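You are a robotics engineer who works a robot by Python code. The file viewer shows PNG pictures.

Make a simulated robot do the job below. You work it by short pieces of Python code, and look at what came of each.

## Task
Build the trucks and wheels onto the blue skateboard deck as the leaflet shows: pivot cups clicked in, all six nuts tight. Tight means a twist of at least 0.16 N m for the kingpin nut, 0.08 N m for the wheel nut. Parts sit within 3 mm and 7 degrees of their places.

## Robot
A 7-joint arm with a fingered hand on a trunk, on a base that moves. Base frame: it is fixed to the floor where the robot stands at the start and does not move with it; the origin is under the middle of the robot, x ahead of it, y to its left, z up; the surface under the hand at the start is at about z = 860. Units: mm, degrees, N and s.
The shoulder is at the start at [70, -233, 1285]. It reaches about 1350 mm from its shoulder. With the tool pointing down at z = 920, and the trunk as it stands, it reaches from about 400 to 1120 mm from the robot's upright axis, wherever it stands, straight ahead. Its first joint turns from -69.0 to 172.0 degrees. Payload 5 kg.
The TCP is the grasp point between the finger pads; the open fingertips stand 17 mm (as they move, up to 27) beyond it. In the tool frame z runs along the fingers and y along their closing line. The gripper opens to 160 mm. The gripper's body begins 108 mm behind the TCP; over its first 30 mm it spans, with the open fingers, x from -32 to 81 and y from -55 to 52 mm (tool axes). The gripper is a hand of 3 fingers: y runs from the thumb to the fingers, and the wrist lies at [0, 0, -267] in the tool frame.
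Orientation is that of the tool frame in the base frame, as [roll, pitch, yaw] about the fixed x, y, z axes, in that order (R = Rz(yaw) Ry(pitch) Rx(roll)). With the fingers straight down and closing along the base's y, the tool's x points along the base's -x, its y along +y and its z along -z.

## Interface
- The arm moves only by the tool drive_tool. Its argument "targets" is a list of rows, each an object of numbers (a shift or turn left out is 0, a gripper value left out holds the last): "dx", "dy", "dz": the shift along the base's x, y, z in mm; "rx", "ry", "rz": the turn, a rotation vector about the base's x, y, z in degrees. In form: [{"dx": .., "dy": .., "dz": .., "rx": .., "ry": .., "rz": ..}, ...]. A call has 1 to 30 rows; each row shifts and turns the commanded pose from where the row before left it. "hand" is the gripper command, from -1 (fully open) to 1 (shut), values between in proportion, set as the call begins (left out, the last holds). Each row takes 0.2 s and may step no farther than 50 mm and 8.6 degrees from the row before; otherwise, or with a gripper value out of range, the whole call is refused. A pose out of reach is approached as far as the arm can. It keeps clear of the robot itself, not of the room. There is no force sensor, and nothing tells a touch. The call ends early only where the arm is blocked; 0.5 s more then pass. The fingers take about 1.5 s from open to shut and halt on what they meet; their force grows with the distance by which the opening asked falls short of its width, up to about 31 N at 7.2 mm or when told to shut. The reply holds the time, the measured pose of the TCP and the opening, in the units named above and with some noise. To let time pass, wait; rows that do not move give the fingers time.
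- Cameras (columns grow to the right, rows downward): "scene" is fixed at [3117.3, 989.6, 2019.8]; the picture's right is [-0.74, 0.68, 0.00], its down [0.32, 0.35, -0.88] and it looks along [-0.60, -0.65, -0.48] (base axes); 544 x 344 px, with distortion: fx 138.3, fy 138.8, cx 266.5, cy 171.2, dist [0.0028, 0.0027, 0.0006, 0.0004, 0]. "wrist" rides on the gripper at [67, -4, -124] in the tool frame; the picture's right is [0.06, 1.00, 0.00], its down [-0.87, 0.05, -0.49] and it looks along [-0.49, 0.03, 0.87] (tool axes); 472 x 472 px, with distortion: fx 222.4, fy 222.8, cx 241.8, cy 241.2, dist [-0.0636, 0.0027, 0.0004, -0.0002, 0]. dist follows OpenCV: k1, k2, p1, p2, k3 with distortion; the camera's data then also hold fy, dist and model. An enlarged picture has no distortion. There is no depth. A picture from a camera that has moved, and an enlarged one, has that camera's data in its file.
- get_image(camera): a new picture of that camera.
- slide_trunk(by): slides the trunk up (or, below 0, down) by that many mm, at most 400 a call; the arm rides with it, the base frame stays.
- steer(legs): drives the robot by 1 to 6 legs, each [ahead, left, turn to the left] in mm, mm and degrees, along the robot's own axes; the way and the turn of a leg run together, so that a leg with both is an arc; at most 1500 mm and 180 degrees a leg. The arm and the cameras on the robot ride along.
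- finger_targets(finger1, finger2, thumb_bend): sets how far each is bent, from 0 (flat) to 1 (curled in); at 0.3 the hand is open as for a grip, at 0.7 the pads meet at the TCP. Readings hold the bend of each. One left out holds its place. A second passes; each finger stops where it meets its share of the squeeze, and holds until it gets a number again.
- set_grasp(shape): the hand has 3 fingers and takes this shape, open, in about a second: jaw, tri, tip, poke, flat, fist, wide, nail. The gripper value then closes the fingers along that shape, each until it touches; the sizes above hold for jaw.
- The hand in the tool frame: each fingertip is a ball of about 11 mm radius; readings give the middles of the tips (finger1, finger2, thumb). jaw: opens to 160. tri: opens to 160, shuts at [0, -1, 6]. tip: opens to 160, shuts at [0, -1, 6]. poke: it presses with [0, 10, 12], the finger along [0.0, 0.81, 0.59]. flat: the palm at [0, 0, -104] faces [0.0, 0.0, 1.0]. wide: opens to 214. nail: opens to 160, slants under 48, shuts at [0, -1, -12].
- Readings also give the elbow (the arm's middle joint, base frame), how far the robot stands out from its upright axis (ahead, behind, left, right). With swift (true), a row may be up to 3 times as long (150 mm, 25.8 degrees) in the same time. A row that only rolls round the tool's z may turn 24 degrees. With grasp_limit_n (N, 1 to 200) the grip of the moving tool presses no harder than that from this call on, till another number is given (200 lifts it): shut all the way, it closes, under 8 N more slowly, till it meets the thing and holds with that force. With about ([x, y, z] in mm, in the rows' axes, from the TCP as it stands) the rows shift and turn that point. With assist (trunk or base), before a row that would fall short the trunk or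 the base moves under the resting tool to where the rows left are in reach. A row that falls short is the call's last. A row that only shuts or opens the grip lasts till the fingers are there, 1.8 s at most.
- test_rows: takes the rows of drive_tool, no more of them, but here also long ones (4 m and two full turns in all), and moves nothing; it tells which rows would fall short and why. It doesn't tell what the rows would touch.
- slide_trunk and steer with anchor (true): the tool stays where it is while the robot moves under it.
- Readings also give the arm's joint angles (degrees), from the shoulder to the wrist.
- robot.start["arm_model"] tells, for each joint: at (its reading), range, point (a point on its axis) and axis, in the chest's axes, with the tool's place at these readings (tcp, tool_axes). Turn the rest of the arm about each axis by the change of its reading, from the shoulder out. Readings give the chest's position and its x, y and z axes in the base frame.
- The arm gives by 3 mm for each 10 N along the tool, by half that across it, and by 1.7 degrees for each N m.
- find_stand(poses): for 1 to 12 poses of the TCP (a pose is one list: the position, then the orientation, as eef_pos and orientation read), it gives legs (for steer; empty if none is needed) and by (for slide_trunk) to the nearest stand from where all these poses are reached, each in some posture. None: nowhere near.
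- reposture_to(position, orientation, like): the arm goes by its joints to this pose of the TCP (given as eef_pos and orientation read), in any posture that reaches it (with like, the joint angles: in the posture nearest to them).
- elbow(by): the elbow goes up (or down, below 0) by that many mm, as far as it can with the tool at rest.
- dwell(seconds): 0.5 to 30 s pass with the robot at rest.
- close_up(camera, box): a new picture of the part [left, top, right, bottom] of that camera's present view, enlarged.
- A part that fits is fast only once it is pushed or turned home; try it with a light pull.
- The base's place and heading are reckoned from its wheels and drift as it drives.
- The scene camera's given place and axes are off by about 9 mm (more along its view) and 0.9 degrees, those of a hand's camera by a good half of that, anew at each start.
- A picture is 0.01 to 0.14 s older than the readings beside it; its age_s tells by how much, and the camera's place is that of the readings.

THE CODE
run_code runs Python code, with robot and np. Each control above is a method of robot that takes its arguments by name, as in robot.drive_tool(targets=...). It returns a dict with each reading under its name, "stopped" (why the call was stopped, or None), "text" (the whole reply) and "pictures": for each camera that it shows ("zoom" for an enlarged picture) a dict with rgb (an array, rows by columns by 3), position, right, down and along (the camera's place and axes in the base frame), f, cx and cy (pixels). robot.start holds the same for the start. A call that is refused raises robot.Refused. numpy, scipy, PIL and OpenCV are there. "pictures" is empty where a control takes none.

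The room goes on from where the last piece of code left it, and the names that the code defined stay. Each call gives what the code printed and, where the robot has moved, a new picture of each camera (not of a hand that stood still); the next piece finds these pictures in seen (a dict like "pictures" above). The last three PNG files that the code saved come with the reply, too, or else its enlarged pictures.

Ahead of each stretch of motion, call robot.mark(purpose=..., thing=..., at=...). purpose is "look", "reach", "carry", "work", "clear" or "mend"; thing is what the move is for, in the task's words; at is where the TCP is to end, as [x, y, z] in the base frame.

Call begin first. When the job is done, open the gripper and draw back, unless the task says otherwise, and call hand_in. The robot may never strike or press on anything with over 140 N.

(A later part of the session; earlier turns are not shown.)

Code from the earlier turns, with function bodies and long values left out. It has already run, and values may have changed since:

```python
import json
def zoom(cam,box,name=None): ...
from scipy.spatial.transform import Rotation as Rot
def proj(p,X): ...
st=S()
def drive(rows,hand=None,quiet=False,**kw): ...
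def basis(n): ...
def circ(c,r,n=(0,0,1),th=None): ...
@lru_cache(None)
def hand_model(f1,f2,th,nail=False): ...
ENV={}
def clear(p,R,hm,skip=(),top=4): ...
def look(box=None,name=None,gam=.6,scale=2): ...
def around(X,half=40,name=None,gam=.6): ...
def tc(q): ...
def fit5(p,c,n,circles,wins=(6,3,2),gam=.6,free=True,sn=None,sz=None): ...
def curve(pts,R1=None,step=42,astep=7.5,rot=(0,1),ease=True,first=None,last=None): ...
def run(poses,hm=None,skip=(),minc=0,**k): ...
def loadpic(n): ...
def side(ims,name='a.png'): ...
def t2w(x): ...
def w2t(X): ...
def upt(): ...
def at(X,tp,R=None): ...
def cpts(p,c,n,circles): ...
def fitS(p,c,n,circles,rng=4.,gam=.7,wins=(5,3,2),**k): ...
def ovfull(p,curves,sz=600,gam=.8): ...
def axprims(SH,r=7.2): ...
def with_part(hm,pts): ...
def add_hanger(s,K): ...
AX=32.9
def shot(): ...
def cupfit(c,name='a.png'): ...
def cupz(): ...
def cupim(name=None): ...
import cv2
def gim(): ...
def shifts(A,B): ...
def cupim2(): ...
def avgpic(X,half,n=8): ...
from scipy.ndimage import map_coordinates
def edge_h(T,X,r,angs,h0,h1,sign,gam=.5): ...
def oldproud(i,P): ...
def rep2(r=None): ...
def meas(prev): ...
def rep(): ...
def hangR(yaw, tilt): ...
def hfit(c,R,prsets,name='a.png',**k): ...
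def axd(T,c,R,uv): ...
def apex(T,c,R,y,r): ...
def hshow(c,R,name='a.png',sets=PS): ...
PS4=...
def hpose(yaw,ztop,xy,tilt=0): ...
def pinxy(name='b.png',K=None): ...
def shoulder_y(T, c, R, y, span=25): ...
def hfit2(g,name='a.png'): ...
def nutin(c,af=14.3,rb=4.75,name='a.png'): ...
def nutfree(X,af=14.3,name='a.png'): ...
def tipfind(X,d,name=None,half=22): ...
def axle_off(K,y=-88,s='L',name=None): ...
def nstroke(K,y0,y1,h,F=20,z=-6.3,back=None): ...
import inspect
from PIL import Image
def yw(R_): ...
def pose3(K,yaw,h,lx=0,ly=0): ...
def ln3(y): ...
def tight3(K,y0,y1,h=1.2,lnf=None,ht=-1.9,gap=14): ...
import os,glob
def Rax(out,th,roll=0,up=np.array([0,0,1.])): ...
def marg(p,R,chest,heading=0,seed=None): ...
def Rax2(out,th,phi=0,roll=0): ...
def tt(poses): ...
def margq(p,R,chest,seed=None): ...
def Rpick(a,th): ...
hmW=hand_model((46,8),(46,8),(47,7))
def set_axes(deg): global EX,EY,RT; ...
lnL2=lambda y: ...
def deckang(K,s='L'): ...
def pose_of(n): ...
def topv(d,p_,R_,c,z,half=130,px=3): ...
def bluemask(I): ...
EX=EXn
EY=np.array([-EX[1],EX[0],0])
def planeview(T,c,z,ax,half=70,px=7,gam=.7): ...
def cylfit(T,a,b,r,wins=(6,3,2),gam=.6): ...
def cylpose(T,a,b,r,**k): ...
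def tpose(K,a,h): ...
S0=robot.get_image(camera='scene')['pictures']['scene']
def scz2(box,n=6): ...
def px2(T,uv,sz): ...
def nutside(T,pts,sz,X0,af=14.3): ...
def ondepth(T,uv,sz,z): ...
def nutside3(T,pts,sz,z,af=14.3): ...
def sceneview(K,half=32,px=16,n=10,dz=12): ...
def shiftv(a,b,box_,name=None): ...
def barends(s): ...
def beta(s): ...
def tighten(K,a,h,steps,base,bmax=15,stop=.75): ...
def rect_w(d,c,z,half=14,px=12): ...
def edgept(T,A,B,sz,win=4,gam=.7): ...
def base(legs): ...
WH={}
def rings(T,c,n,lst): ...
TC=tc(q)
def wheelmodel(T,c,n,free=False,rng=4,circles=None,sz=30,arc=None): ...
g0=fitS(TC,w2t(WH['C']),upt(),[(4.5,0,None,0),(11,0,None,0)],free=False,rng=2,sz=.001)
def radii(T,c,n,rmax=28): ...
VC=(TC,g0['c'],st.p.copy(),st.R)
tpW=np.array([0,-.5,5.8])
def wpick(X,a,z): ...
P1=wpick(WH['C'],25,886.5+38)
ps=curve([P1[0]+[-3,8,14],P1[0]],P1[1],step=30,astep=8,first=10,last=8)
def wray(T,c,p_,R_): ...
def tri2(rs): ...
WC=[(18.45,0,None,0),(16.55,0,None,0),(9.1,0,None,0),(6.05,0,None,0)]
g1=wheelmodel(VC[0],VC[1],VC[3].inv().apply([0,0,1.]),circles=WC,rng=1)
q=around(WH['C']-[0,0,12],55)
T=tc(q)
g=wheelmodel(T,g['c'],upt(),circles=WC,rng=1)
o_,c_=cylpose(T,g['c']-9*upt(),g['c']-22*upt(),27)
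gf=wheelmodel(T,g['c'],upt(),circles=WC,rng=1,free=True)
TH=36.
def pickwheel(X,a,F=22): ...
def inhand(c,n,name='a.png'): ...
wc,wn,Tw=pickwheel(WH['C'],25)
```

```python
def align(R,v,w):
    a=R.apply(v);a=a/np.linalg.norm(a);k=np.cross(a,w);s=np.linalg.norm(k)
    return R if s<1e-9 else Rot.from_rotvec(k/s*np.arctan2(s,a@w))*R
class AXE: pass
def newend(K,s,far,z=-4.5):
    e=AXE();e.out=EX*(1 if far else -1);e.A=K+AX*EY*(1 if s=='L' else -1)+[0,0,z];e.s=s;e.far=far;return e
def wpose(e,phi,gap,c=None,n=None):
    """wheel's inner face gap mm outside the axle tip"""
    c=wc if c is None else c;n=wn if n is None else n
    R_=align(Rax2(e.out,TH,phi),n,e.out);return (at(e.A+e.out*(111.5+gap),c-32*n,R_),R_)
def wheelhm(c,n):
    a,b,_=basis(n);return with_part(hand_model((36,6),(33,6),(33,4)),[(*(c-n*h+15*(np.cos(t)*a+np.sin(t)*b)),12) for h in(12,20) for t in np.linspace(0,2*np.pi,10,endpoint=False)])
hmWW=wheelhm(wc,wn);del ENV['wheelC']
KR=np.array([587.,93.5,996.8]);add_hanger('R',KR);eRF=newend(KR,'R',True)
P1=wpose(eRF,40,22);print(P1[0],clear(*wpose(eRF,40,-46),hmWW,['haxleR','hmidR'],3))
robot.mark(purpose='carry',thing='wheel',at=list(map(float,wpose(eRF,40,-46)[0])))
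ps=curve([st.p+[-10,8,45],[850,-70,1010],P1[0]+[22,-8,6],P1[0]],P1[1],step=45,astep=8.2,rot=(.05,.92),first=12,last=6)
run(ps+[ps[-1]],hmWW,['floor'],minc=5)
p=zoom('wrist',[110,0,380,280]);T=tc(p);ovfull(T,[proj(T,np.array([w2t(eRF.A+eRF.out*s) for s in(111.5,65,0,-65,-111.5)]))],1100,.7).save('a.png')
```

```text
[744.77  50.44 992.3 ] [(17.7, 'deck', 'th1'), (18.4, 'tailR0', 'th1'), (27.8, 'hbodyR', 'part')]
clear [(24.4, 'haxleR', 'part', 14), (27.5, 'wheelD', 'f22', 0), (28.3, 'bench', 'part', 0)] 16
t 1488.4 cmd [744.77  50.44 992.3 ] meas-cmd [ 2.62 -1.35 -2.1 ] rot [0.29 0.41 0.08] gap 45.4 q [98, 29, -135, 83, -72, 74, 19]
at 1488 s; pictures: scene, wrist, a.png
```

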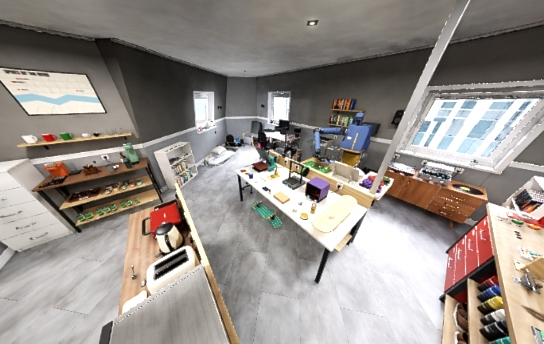

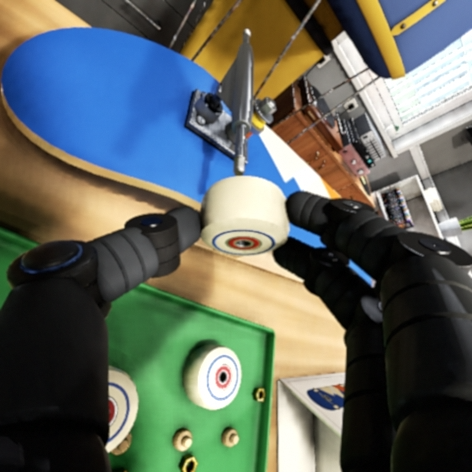

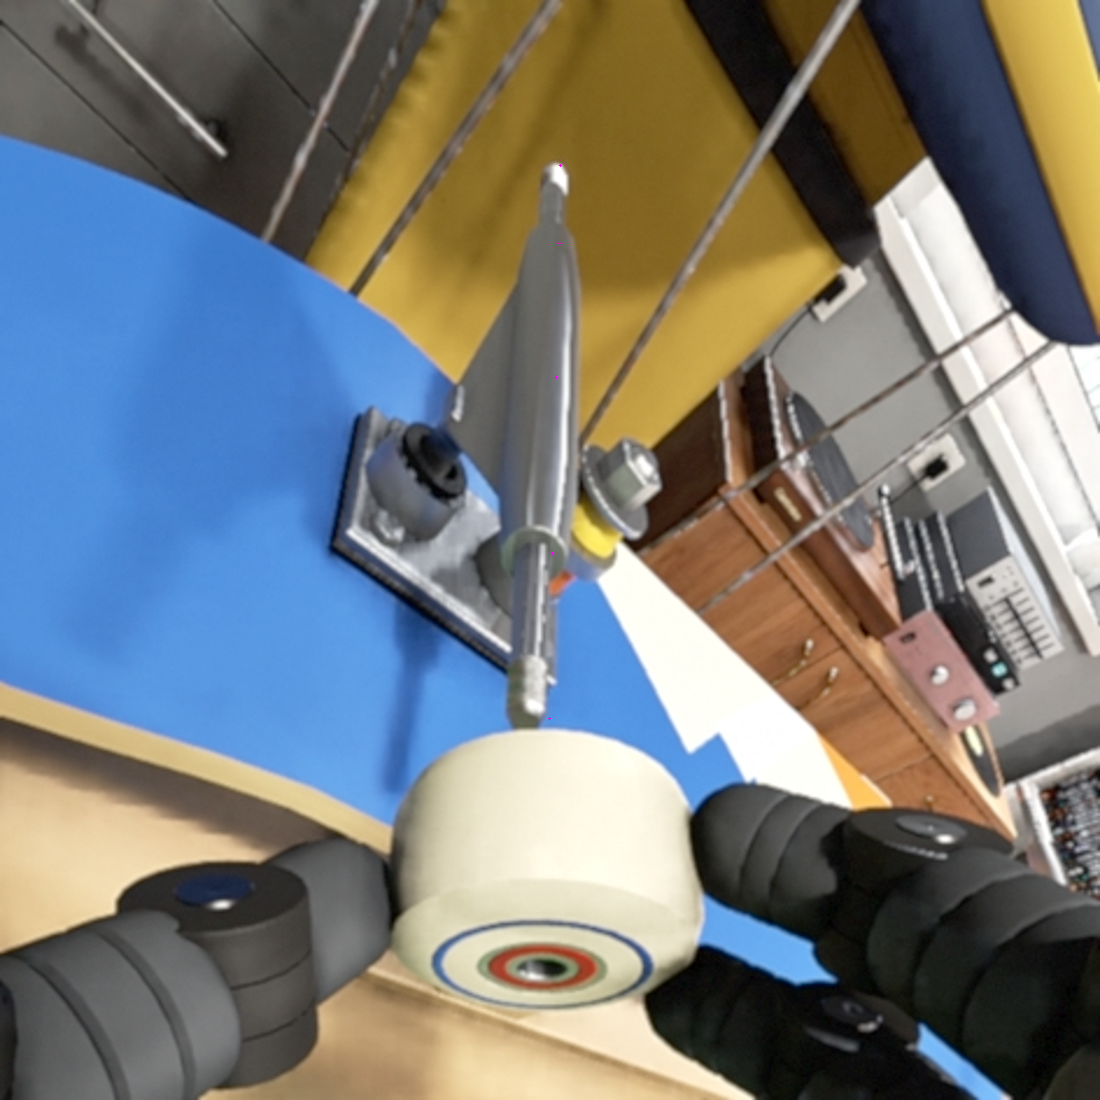

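```python
def zoomat(X,half):
    q=around(X,half);return tc(q)
e=eRF;Tn=zoomat(e.A+e.out*90,27);Tf=zoomat(e.A-e.out*90,20)
up_=lambda T,sz=800,g=.7:Image.fromarray((255*(T['rgb']/255.)**g).astype(np.uint8)).resize((sz,sz),Image.BICUBIC)
side([up_(Tn),up_(Tf)],'a.png')
uv=proj(S0,e.A+e.out*100);S=scz2([uv[0]-13,uv[1]-8,uv[0]+11,uv[1]+8],10);Image.fromarray((255*(S['rgb']/255.)**.8).astype(np.uint8)).resize((1632,1038),Image.BICUBIC).save('b.png')
wc,wn,Tw=inhand(wc,wn,'c.png')
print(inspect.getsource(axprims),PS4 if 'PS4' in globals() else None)
```

```text
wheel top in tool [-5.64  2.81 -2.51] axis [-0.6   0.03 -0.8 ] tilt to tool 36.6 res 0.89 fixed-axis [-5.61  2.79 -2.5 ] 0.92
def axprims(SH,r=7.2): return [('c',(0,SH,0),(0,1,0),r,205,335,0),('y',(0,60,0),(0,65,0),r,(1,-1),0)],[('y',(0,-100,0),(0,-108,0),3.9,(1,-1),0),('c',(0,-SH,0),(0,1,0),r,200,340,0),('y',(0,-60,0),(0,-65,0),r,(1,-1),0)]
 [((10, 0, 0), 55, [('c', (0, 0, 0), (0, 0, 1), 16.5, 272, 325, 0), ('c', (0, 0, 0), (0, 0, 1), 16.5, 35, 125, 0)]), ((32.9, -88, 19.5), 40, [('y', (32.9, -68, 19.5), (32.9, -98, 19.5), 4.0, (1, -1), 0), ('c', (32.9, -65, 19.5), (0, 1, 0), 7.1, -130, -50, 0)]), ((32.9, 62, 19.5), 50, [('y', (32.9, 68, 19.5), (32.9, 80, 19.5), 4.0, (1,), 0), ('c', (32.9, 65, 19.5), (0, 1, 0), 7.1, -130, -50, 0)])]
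at 1488 s; pictures: a.png, b.png, c.png
```

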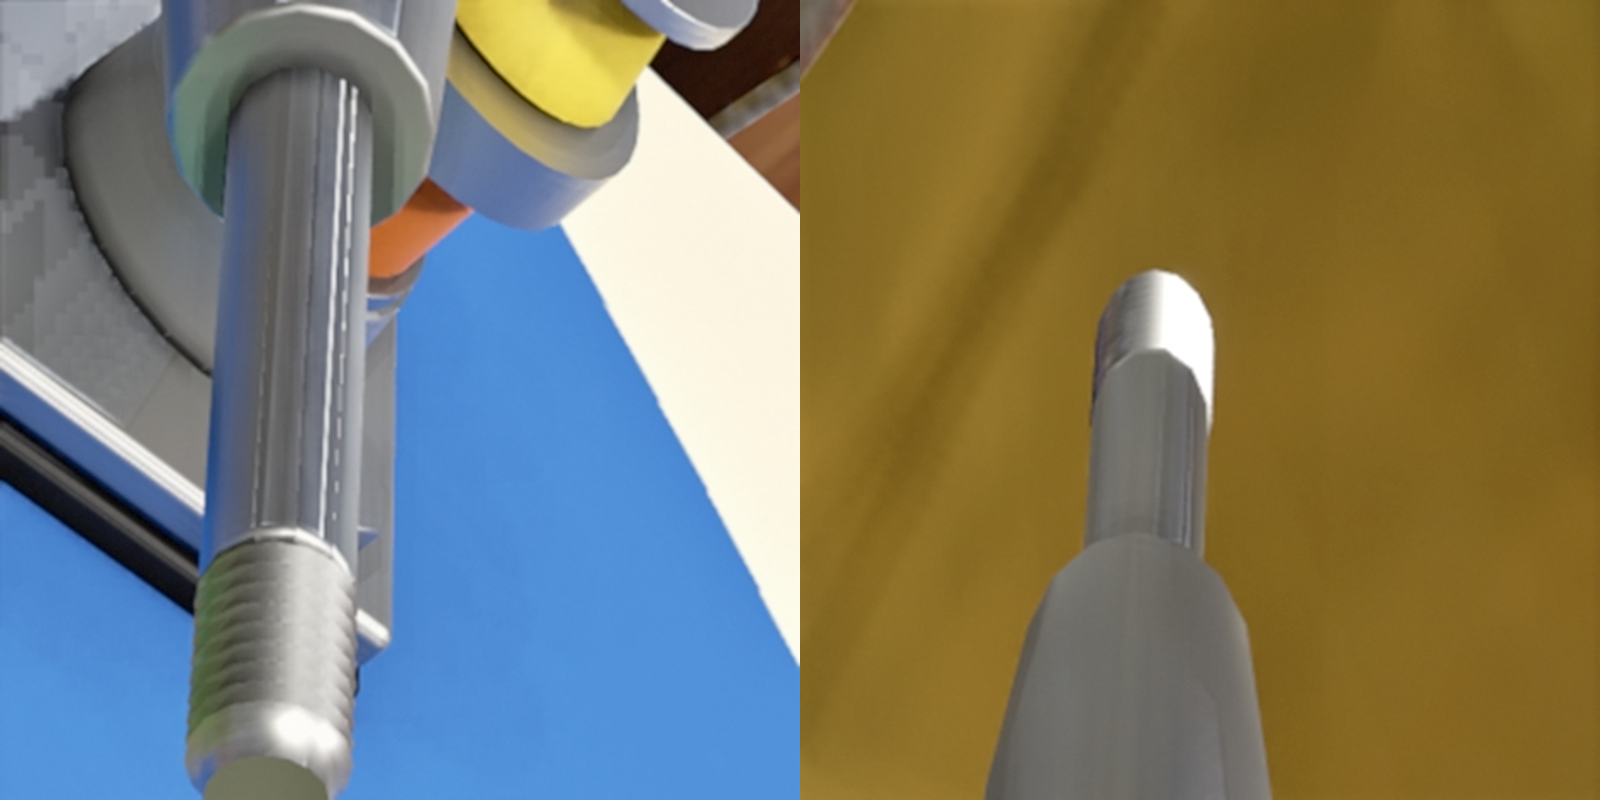

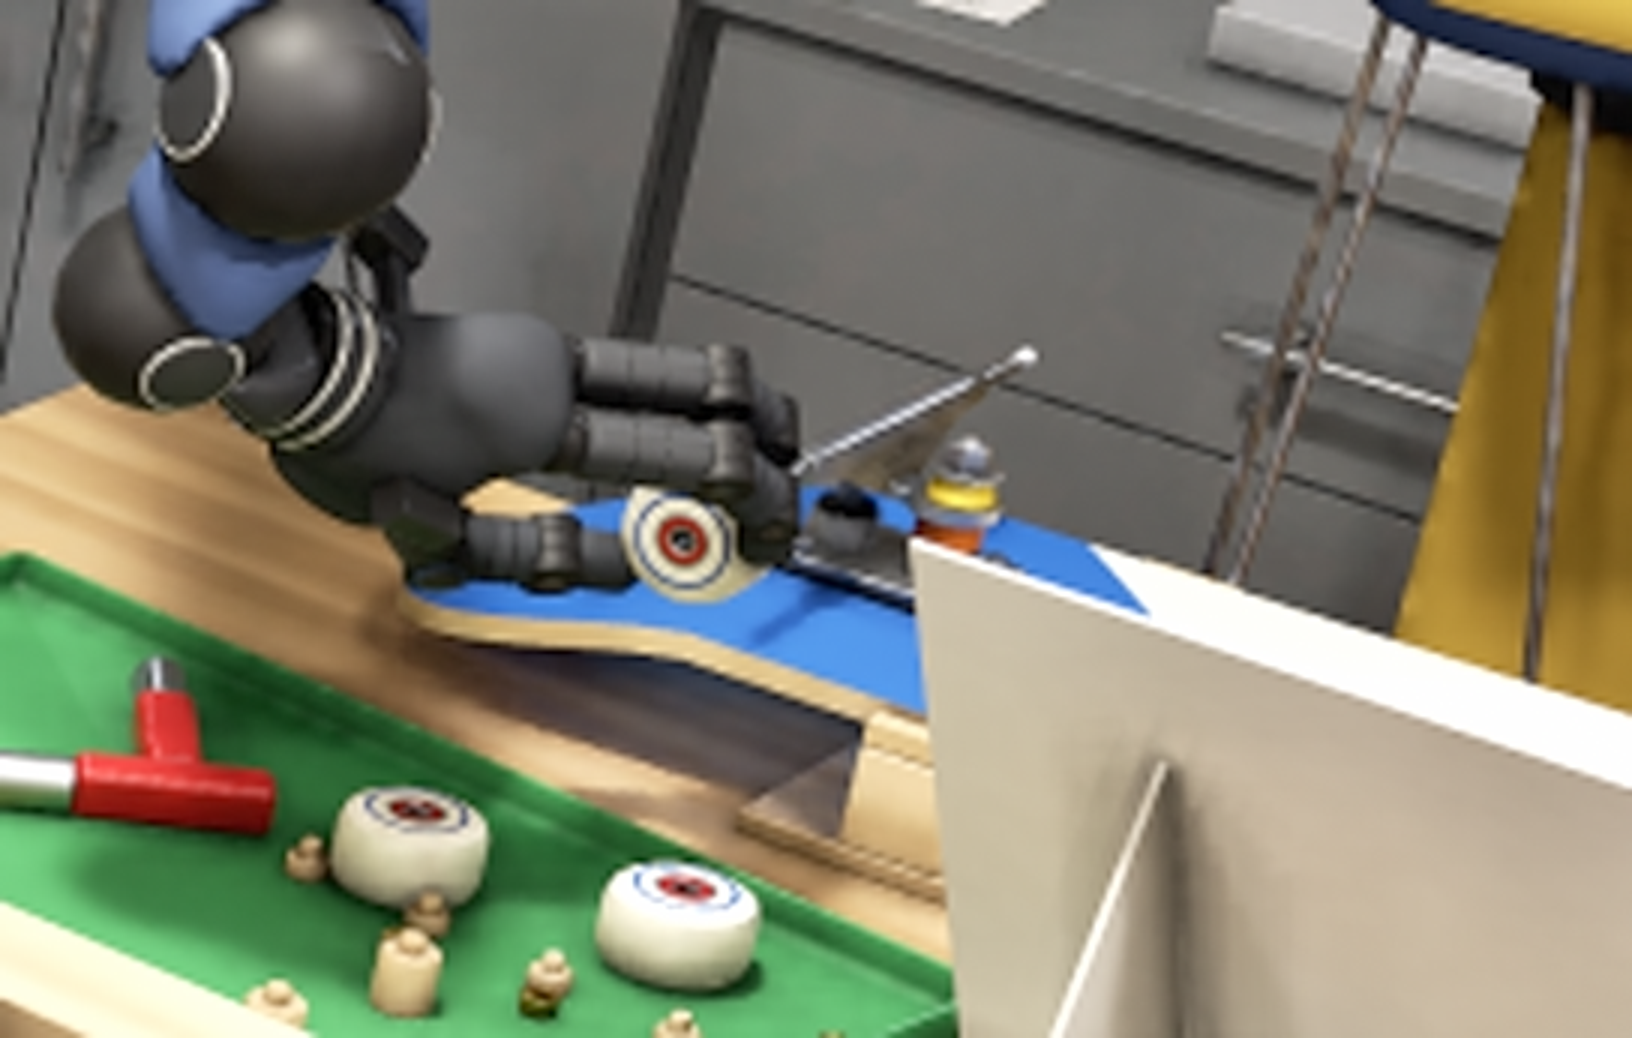

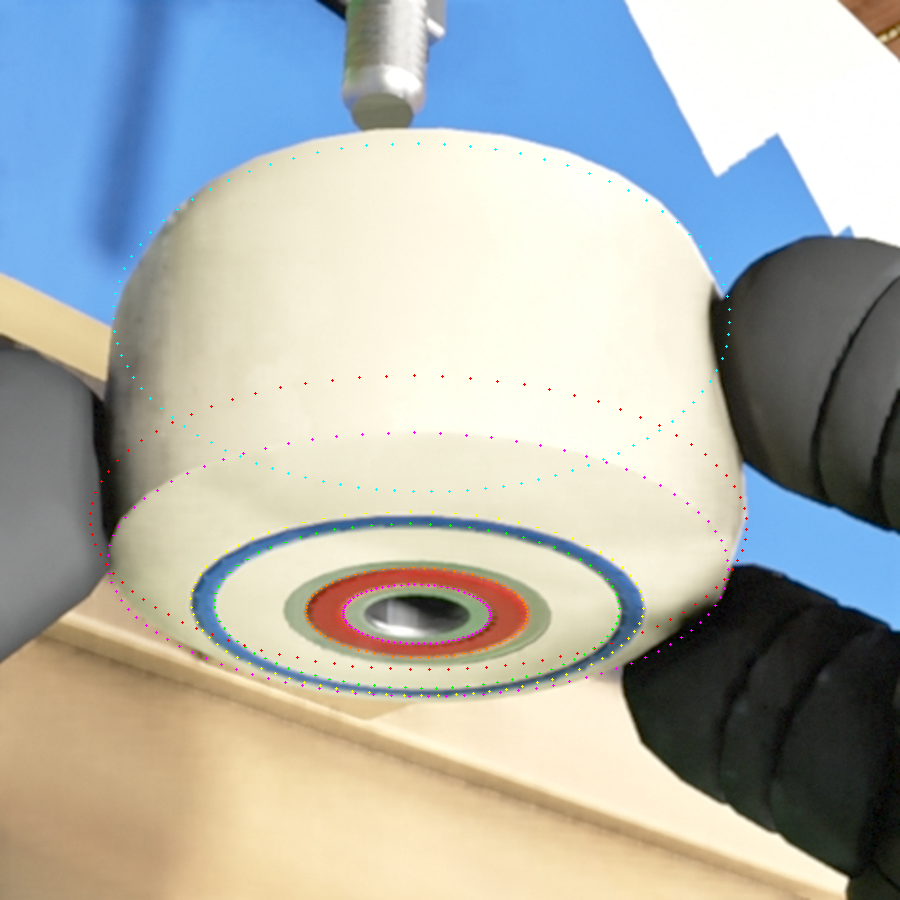

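```python
ns=sorted([int(os.path.basename(f).split('_')[0]) for f in glob.glob('pics/*_zoom.json')]);scn=[n for n in ns[-140:] if json.load(open('pics/%d_zoom.json'%n))['position'][0]>3000]
grp=[]
for n in scn:
    if grp and n-grp[-1][-1]==1: grp[-1].append(n)
    else: grp.append([n])
print([(g[0],len(g)) for g in grp])
def avgz(g): p=loadpic('%d_zoom'%g[0]);p['rgb']=np.mean([loadpic('%d_zoom'%n)['rgb'] for n in g],0);return p
def axview(S,e,px=8,L=(-130,190),H=40):
    """scene picture rectified on the plane through the axle that faces the camera; the axle runs to the left"""
    v=np.array(S['position'])-e.A;nn=np.cross(v,e.out);nn/=np.linalg.norm(nn);k=np.linalg.norm(np.cross(v/np.linalg.norm(v),e.out))
    gs=np.arange(L[1],L[0],-1/px/k);gh=np.arange(H,-H,-1/px);U,V=np.meshgrid(gs,gh);P=e.A+SO+U.reshape(-1,1)*e.out+V.reshape(-1,1)*nn*np.sign(nn[2])
    uv=proj(S,P).astype(np.float32).reshape(len(gh),len(gs),2);return (255*(cv2.remap(S['rgb'].astype(np.float32),uv[...,0],uv[...,1],cv2.INTER_CUBIC).clip(0,255)/255.)**.8).astype(np.uint8),nn*np.sign(nn[2]),k
SO=np.array([-.33,.94,0])*-37+[0,0,-12.]
I1,nn,k=axview(avgz(grp[-2]),e);I2,_,_=axview(S,e);print(nn,k,I1.shape);Image.fromarray(np.vstack([I1,I2])).save('a.png')
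```

```text
[(4208, 1), (4275, 6), (4293, 6), (4300, 10), (4314, 10), (4329, 10), (4477, 10)]
[-0.03 -0.71  0.71] 0.5041055123469943 (640, 1291, 3)
at 1488 s; pictures: a.png
```

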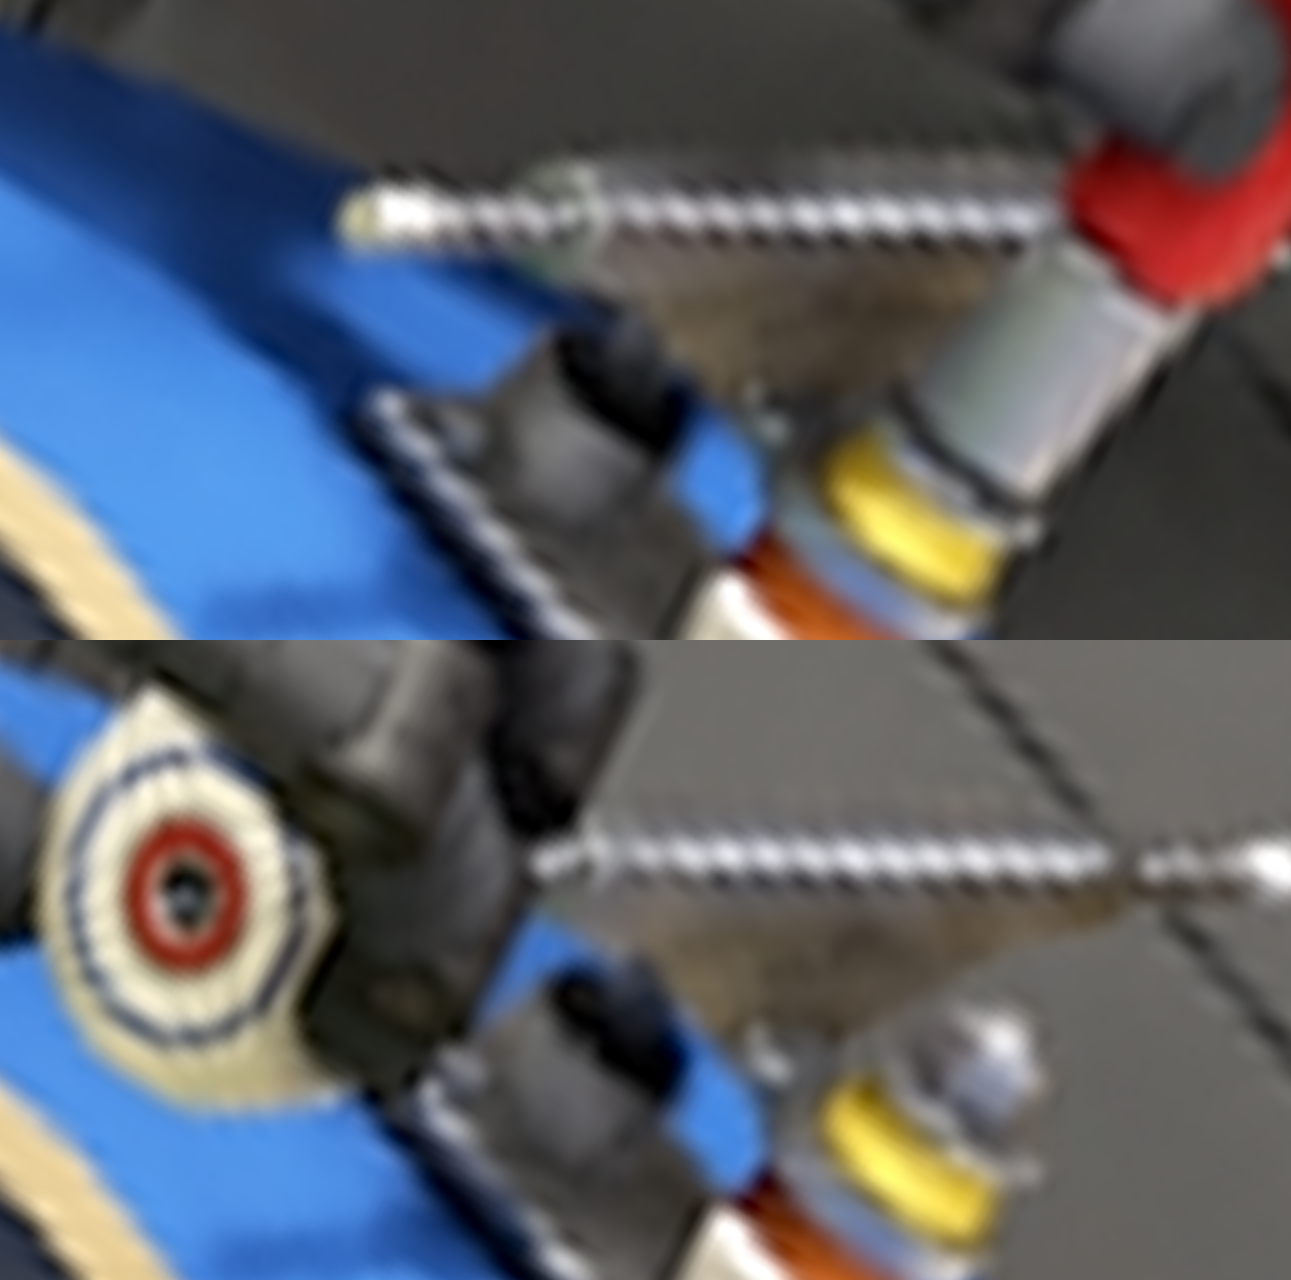

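```python
def wheelpose(c,n,name=None,T=None):
    """wheel in the tool frame: depth from the widths of the rings and of the tread, the rest from the rings"""
    T=T or tc(around(t2w(c-12*n),62));g=wheelmodel(T,c,n,circles=WC,rng=2);g=wheelmodel(T,g['c'],n,circles=WC,rng=.3,free=True);c,n=g['c'],g['n'];o=np.array(T['position'])
    side_=[(-25,25),(155,205)];g2=fit5(T,c,n,[(18.45,0,side_,0),(16.55,0,side_,0),(9.1,0,side_,0),(4.6,0,None,0),(10.95,0,None,0)],wins=(2.5,1.5,1.5),free=False,sz=30)
    print('wheel: rings',c.round(2),'sides',g2['c'].round(2),'axis',n.round(3),round(g['res'],2),round(g2['res'],2))
    if name: ovfull(T,rings(T,g2['c'],n,[(25.3,-2.5),(27,-6),(27,-26)])+g2['curves'],900,.6).save(name)
    return g2['c'],n
def axlefit(e,rs=(3.95,4.2),name='a.png',near=(70,97),show=True):
    A=w2t(e.A);d=st.R.inv().apply(e.out);Tn=zoomat(e.A+e.out*92,30);Tf=zoomat(e.A-e.out*88,20);o=np.array(Tn['position']);lat=np.cross(d,A-o);lat/=np.linalg.norm(lat)
    def coarse(T,s0,s1,r):
        best=None;G=cv2.GaussianBlur((T['rgb']/255.)**.7,(0,0),1.2)
        for u in np.arange(-8,8,.1):
            P=A+np.linspace(s0,s1,20)[:,None]*d+u*lat;v=0
            for sg in(-1,1):
                a_,b_=proj(T,P+sg*(r-.35)*lat),proj(T,P+sg*(r+.35)*lat);v+=np.median(np.linalg.norm([map_coordinates(G[:,:,k],a_[:,::-1].T,order=1,mode='nearest')-map_coordinates(G[:,:,k],b_[:,::-1].T,order=1,mode='nearest') for k in range(3)],axis=0))**.5
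            if best is None or v>best[0]: best=(v,u)
        return best[1]
    un=coarse(Tn,*near,rs[0]);uf=coarse(Tf,-97,-76,rs[0])
    o1,c1=cylpose(Tn,A+near[0]*d+un*lat,A+near[1]*d+un*lat,rs[0],wins=(5,3,2));o2,c2=cylpose(Tn,A+100.5*d+un*lat,A+107.5*d+un*lat,rs[1],wins=(5,3,2));o3,c3=cylpose(Tf,A-97*d+uf*lat,A-76*d+uf*lat,rs[0],wins=(5,3,2))
    rad=np.cross(lat,d);rad*=np.sign(rad@(o-A));off=lambda X:np.round([(X-A)@d,(X-A)@lat,(X-A)@rad],2)
    print('(along, lateral, toward camera): shank',off(o1[1]),'thread',off(o2[1]),'other shank',off(o3[1]))
    if show: side([ovfull(Tn,c1+c2,700,.7),ovfull(Tf,c3,700,.7)],name)
    return dict(lat=st.R.apply(lat),rad=st.R.apply(rad),n=off(o1[1]),t=off(o2[1]),f=off(o3[1]),Tn=Tn)
wc,wn=wheelpose(wc,wn,'b.png');F=axlefit(e);print(F['lat'],F['rad'],F['lat']@nn,F['rad']@nn)
print('wheel face rel. to assumed axle',[(t2w(wc)-e.A)@v for v in(e.out,F['lat'],F['rad'],nn)],'axis',[st.R.apply(wn)@v for v in(F['lat'],F['rad'])])
```

```text
wheel: rings [-5.66  2.81 -2.48] sides [-5.9   2.82 -2.43] axis [-0.59  0.03 -0.8 ] 0.83 0.63
(along, lateral, toward camera): shank [83.5  -4.33 -1.62] thread [104.    -4.78  -6.74] other shank [-86.5   -2.51  -5.48]
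[0.03 0.73 0.68] [-0.03 -0.68  0.73] -0.03068131372594934 0.9995292176760269
wheel face rel. to assumed axle [np.float64(164.8747194732305), np.float64(-0.2404457773157399), np.float64(-0.8680082206175226), np.float64(-0.8602223853622917)] axis [np.float64(0.0070575409434545785), np.float64(-0.004437071036352327)]
at 1488 s; pictures: b.png, a.png
```

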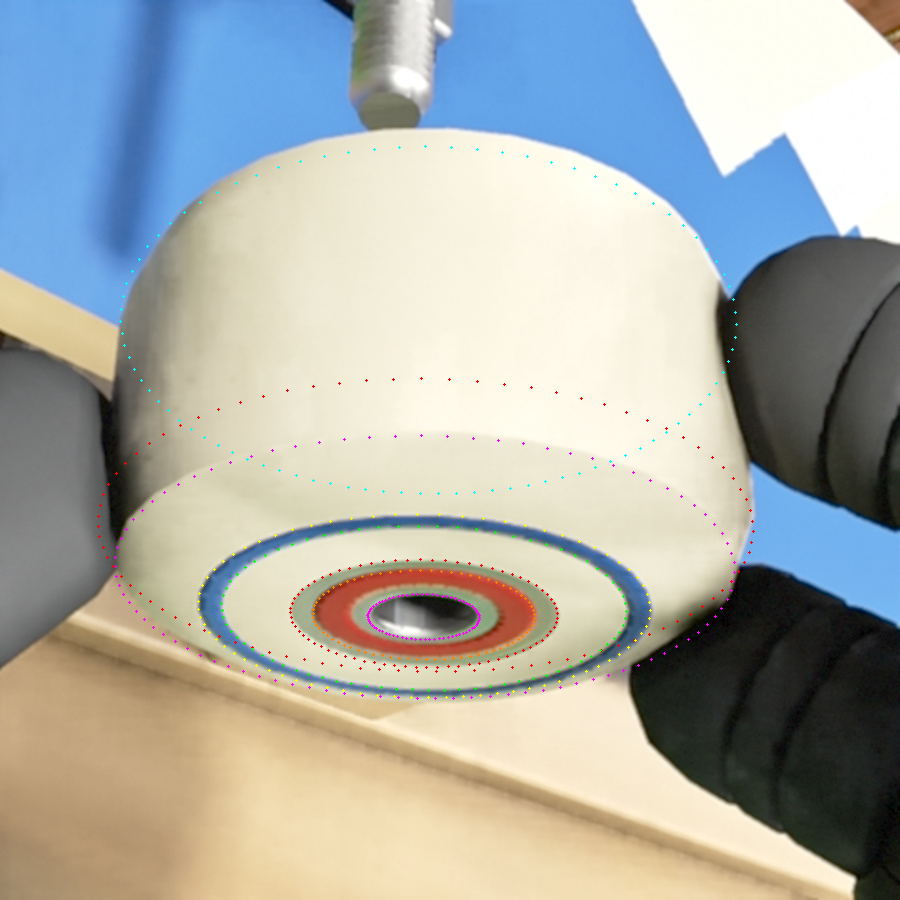

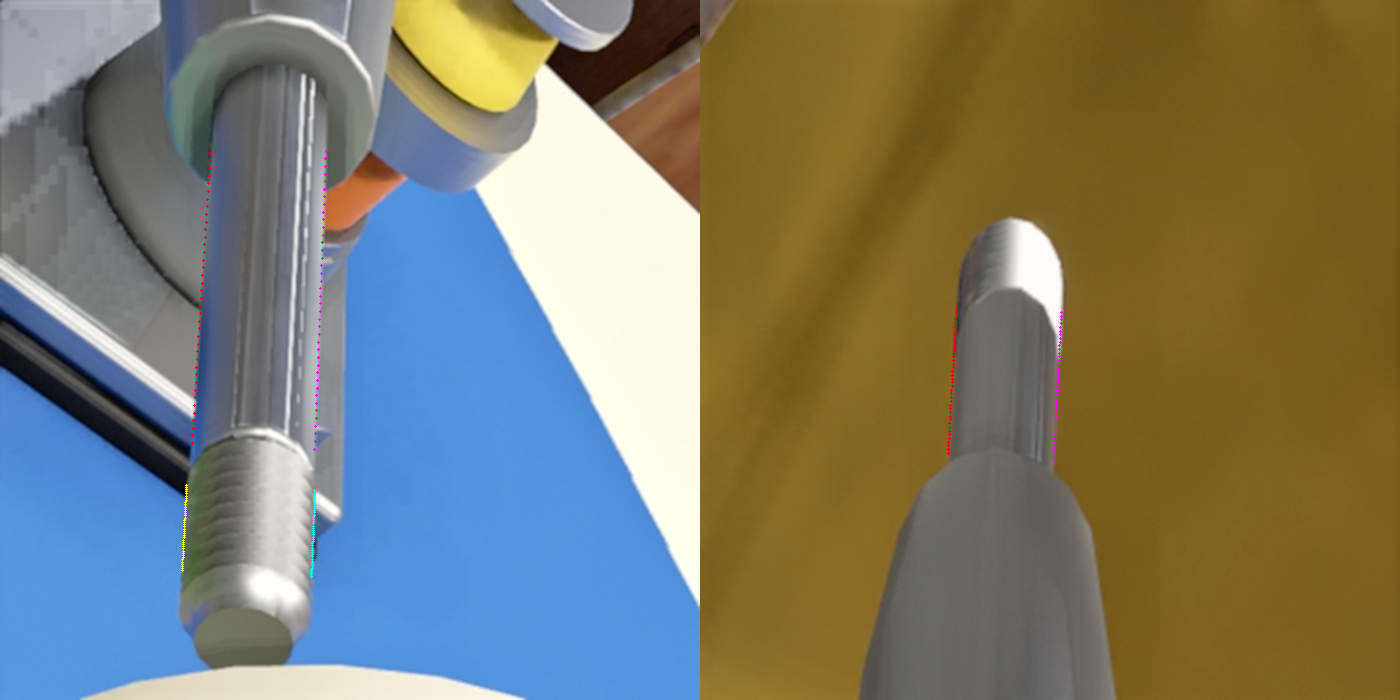

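```python
def tipalong(e,T):
    """place of the tip face along the axle, by its round outline"""
    d=st.R.inv().apply(e.out);c=w2t(e.A+e.out*111.5);best=None;G=cv2.GaussianBlur((T['rgb']/255.)**.7,(0,0),1.)
    for s in np.arange(-6,6,.1):
        uv,nr=cpts(T,c+s*d,d,[(3.0,0,[(200,340)],0)]);sm=lambda k:np.array([map_coordinates(G[:,:,j],(uv+k*nr)[:,::-1].T,order=1,mode='nearest') for j in range(3)])
        v=np.mean(np.linalg.norm(sm(1.5)-sm(-1.5),axis=0))
        if best is None or v>best[0]: best=(v,s)
    return best[1]
def update_end(e,F,rad=None,w=1.,slope=True):
    n,t,f=F['n'],F['t'],F['f'];r_=(n[2]+t[2])/2 if rad is None else rad;sl=(n[1]-f[1])/(n[0]-f[0]) if slope else 0
    Xt=e.A+e.out*104+F['lat']*t[1]+F['rad']*r_*w;out=e.out+F['lat']*sl;e.out=out/np.linalg.norm(out);e.A=Xt-e.out*104
RS=(3.82,3.90);F=axlefit(e,RS,show=False);update_end(e,F,3.0);ds=tipalong(e,F['Tn']);print('tip',ds);e.A=e.A+e.out*ds;print(e.A,e.out)
ps=[wpose(e,40,20)]*2;run(ps)
F=axlefit(e,RS);print('tip',tipalong(e,F['Tn']))
S=scz2([uv[0]-13,uv[1]-8,uv[0]+11,uv[1]+8],10);eS=newend(KR,'R',True);I2,_,_=axview(S,eS);Image.fromarray(np.vstack([I1,I2])).save('b.png')
```

```text
(along, lateral, toward camera): shank [83.5  -4.14  2.38] thread [104.    -4.33   3.65] other shank [-86.5   -2.09   2.46]
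tip 3.9999999999999645
[589.51  56.14 992.35] [ 1.   -0.05 -0.01]
t 1489.0 cmd [747.08  44.25 991.85] meas-cmd [ 1.74 -1.84 -0.14] rot [0.12 0.19 0.09] gap 45.4 q [98, 30, -135, 82, -73, 74, 19] 
(along, lateral, toward camera): shank [83.5  -0.41 -1.62] thread [104.    -0.41  -0.18] other shank [-86.5   -0.4   -5.65]
tip 3.4999999999999662
at 1489 s; pictures: scene, wrist, a.png, b.png
```

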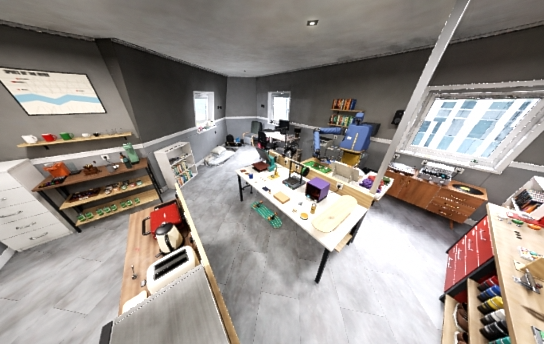

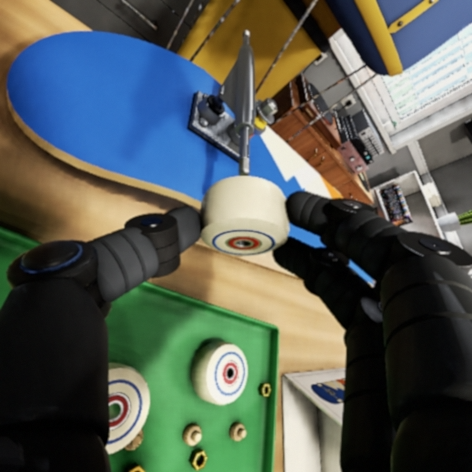

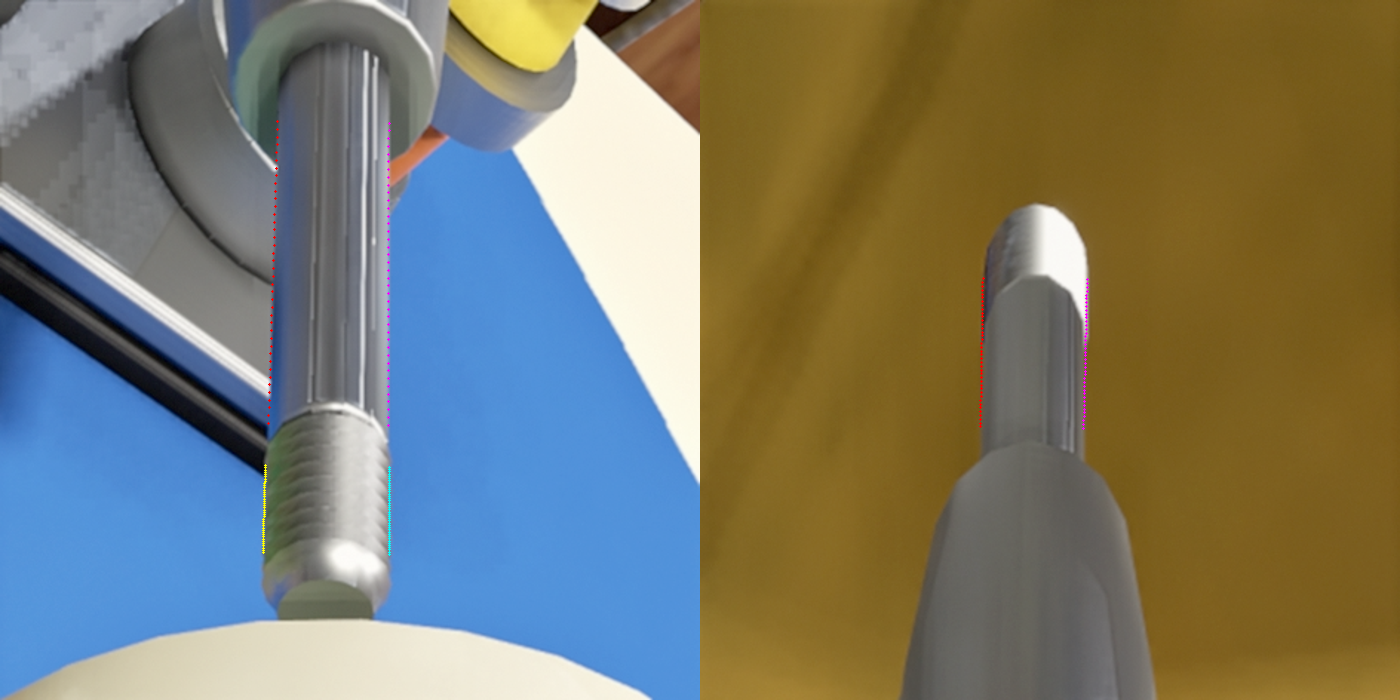

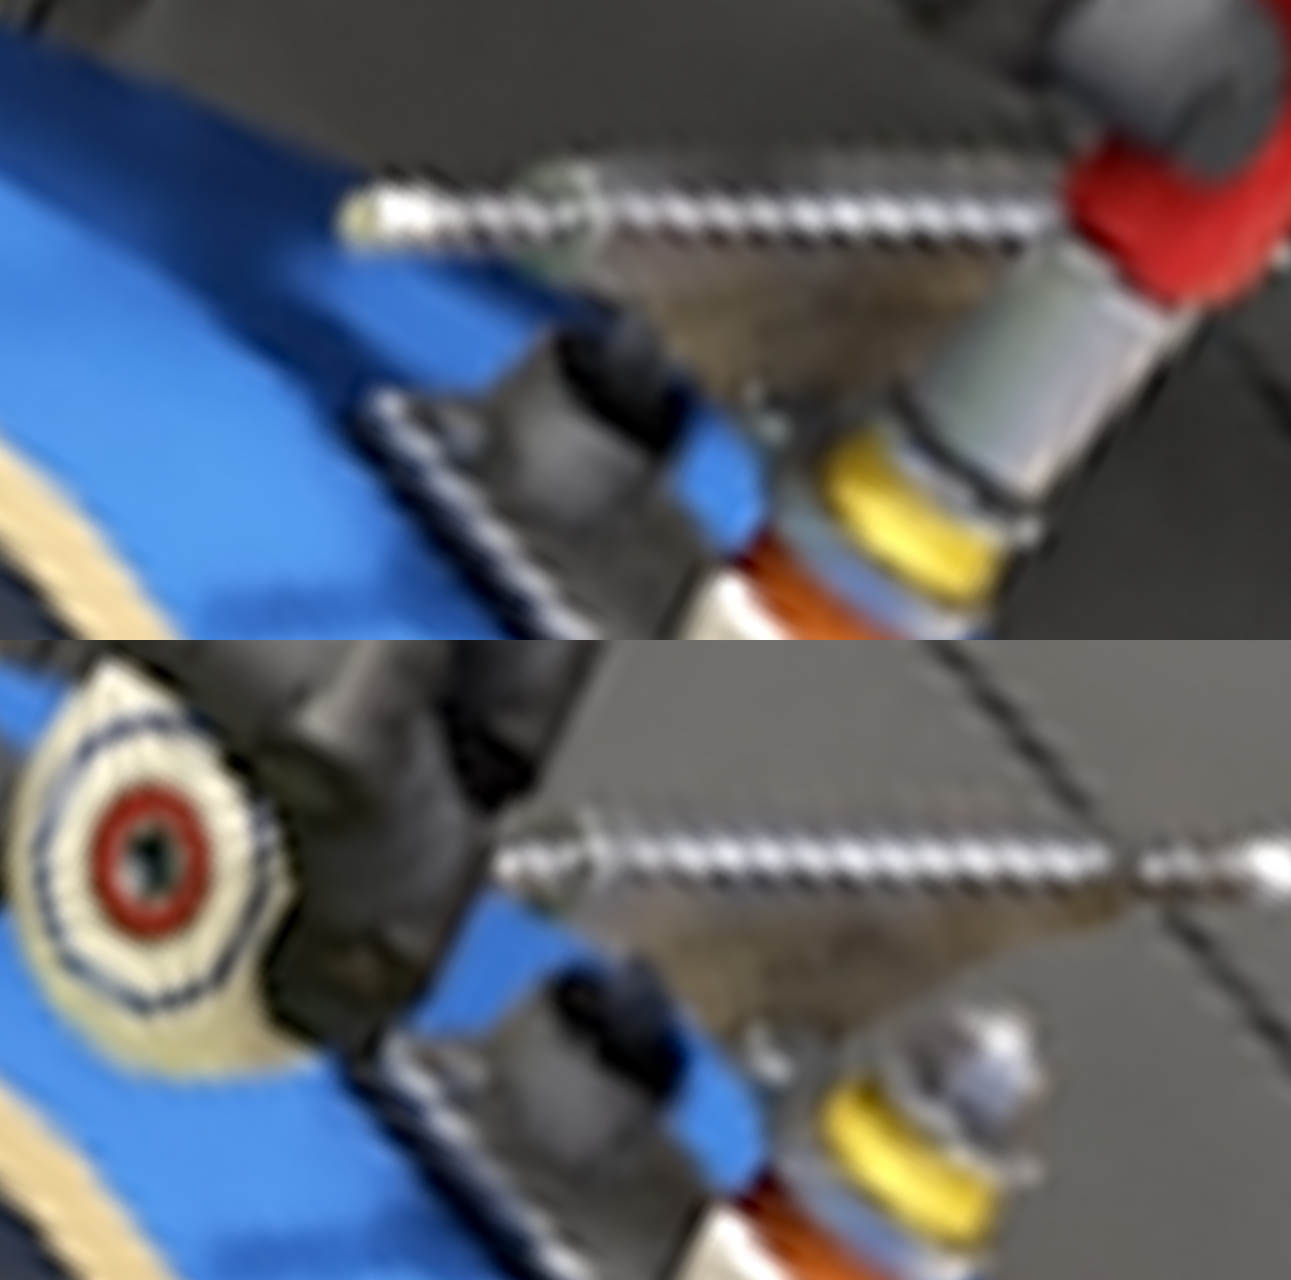

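```python
def shoulder_s(e,name=None):
    """place of the hanger's shoulder along the axle (should be 65)"""
    T=zoomat(e.A+e.out*65,22);d=st.R.inv().apply(e.out);g=fitS(T,w2t(e.A+e.out*65),d,[(7.0,0,[(170,370)],0)],free=False,rng=5,sz=.001,wins=(3,2))
    o=np.array(T['position']);A=w2t(e.A);sol=np.linalg.lstsq(np.c_[g['c']-o,-d],A-o,rcond=None)[0]
    if name: ovfull(T,g['curves'],600,.7).save(name)
    return round(float(sol[1]),2)
update_end(e,F,0.,slope=False);print('shoulder',shoulder_s(e));s0=shot()
ps=[wpose(e,40,g_) for g_ in(12,5,1,-1.5,-4,-6,-6)];run(ps);s1=shot()
print('wheel in hand',shiftv(s0,s1,(195,235,300,280)),'shoulder',shoulder_s(e,'a.png'))
```

```text
shoulder 66.46
t 1490.6 cmd [721.09  45.22 991.78] meas-cmd [ 1.85 -1.33 -0.22] rot [-0.04  0.09  0.06] gap 45.4 q [96, 34, -131, 87, -72, 70, 24] 
wheel in hand (array([0.42, 0.29], dtype=float32), 0.86) shoulder 66.55
at 1491 s; pictures: scene, wrist, a.png
```

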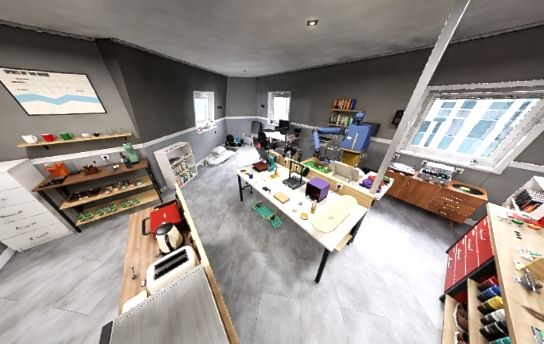

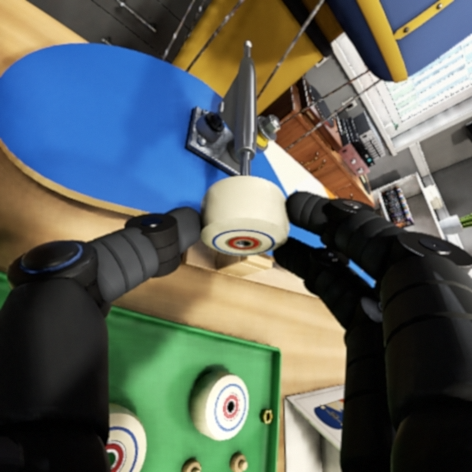

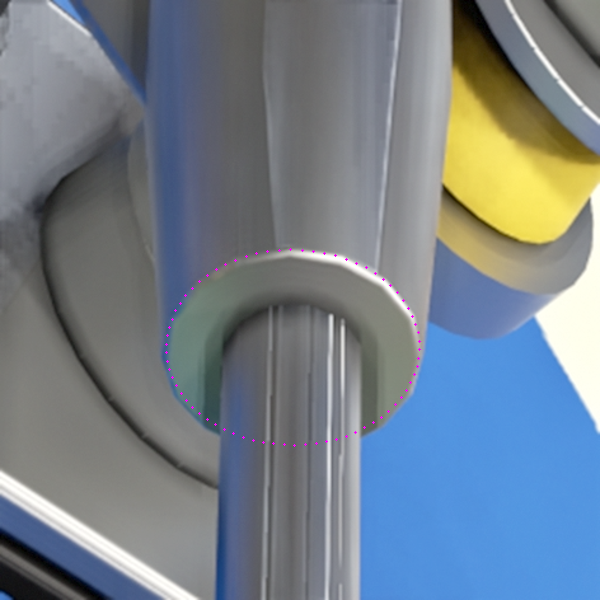

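```python
def fartip(e):
    T=zoomat(e.A-e.out*100,16);d=st.R.inv().apply(e.out);g=fitS(T,w2t(e.A-e.out*109.5),d,[(3.9,0,[(170,370)],0)],free=False,rng=5,sz=.001,wins=(3,2))
    o=np.array(T['position']);A=w2t(e.A);sol=np.linalg.lstsq(np.c_[g['c']-o,-d],A-o,rcond=None)[0];return round(float(sol[1]),2),round(float(np.linalg.norm(o+sol[0]*(g['c']-o)-A-sol[1]*d)),2)
print(fartip(e))
robot.mark(purpose='work',thing='wheel',at=list(map(float,wpose(e,40,-45)[0])))
ps=[wpose(e,40,g_) for g_ in(-12,-20,-28,-35,-40,-43,-44.5,-44.5)];run(ps);s2=shot()
print('wheel in hand',shiftv(s1,s2,(195,235,300,280)),fartip(e))
q=around(e.A+e.out*88,50);up_(tc(q),900).save('a.png')
S=scz2([uv[0]-13,uv[1]-8,uv[0]+11,uv[1]+8],10);I2,_,_=axview(S,eS);Image.fromarray(I2).save('b.png')
```

```text
(-102.8, 2.71)
t 1492.3 cmd [682.64  47.1  992.1 ] meas-cmd [-0.38 -2.09 -0.77] rot [0.01 0.18 0.01] gap 45.4 q [95, 38, -127, 94, -70, 65, 29] 
wheel in hand (array([0.15, 0.04], dtype=float32), 0.803) (-101.12, 1.17)
at 1492 s; pictures: scene, wrist, a.png, b.png
```

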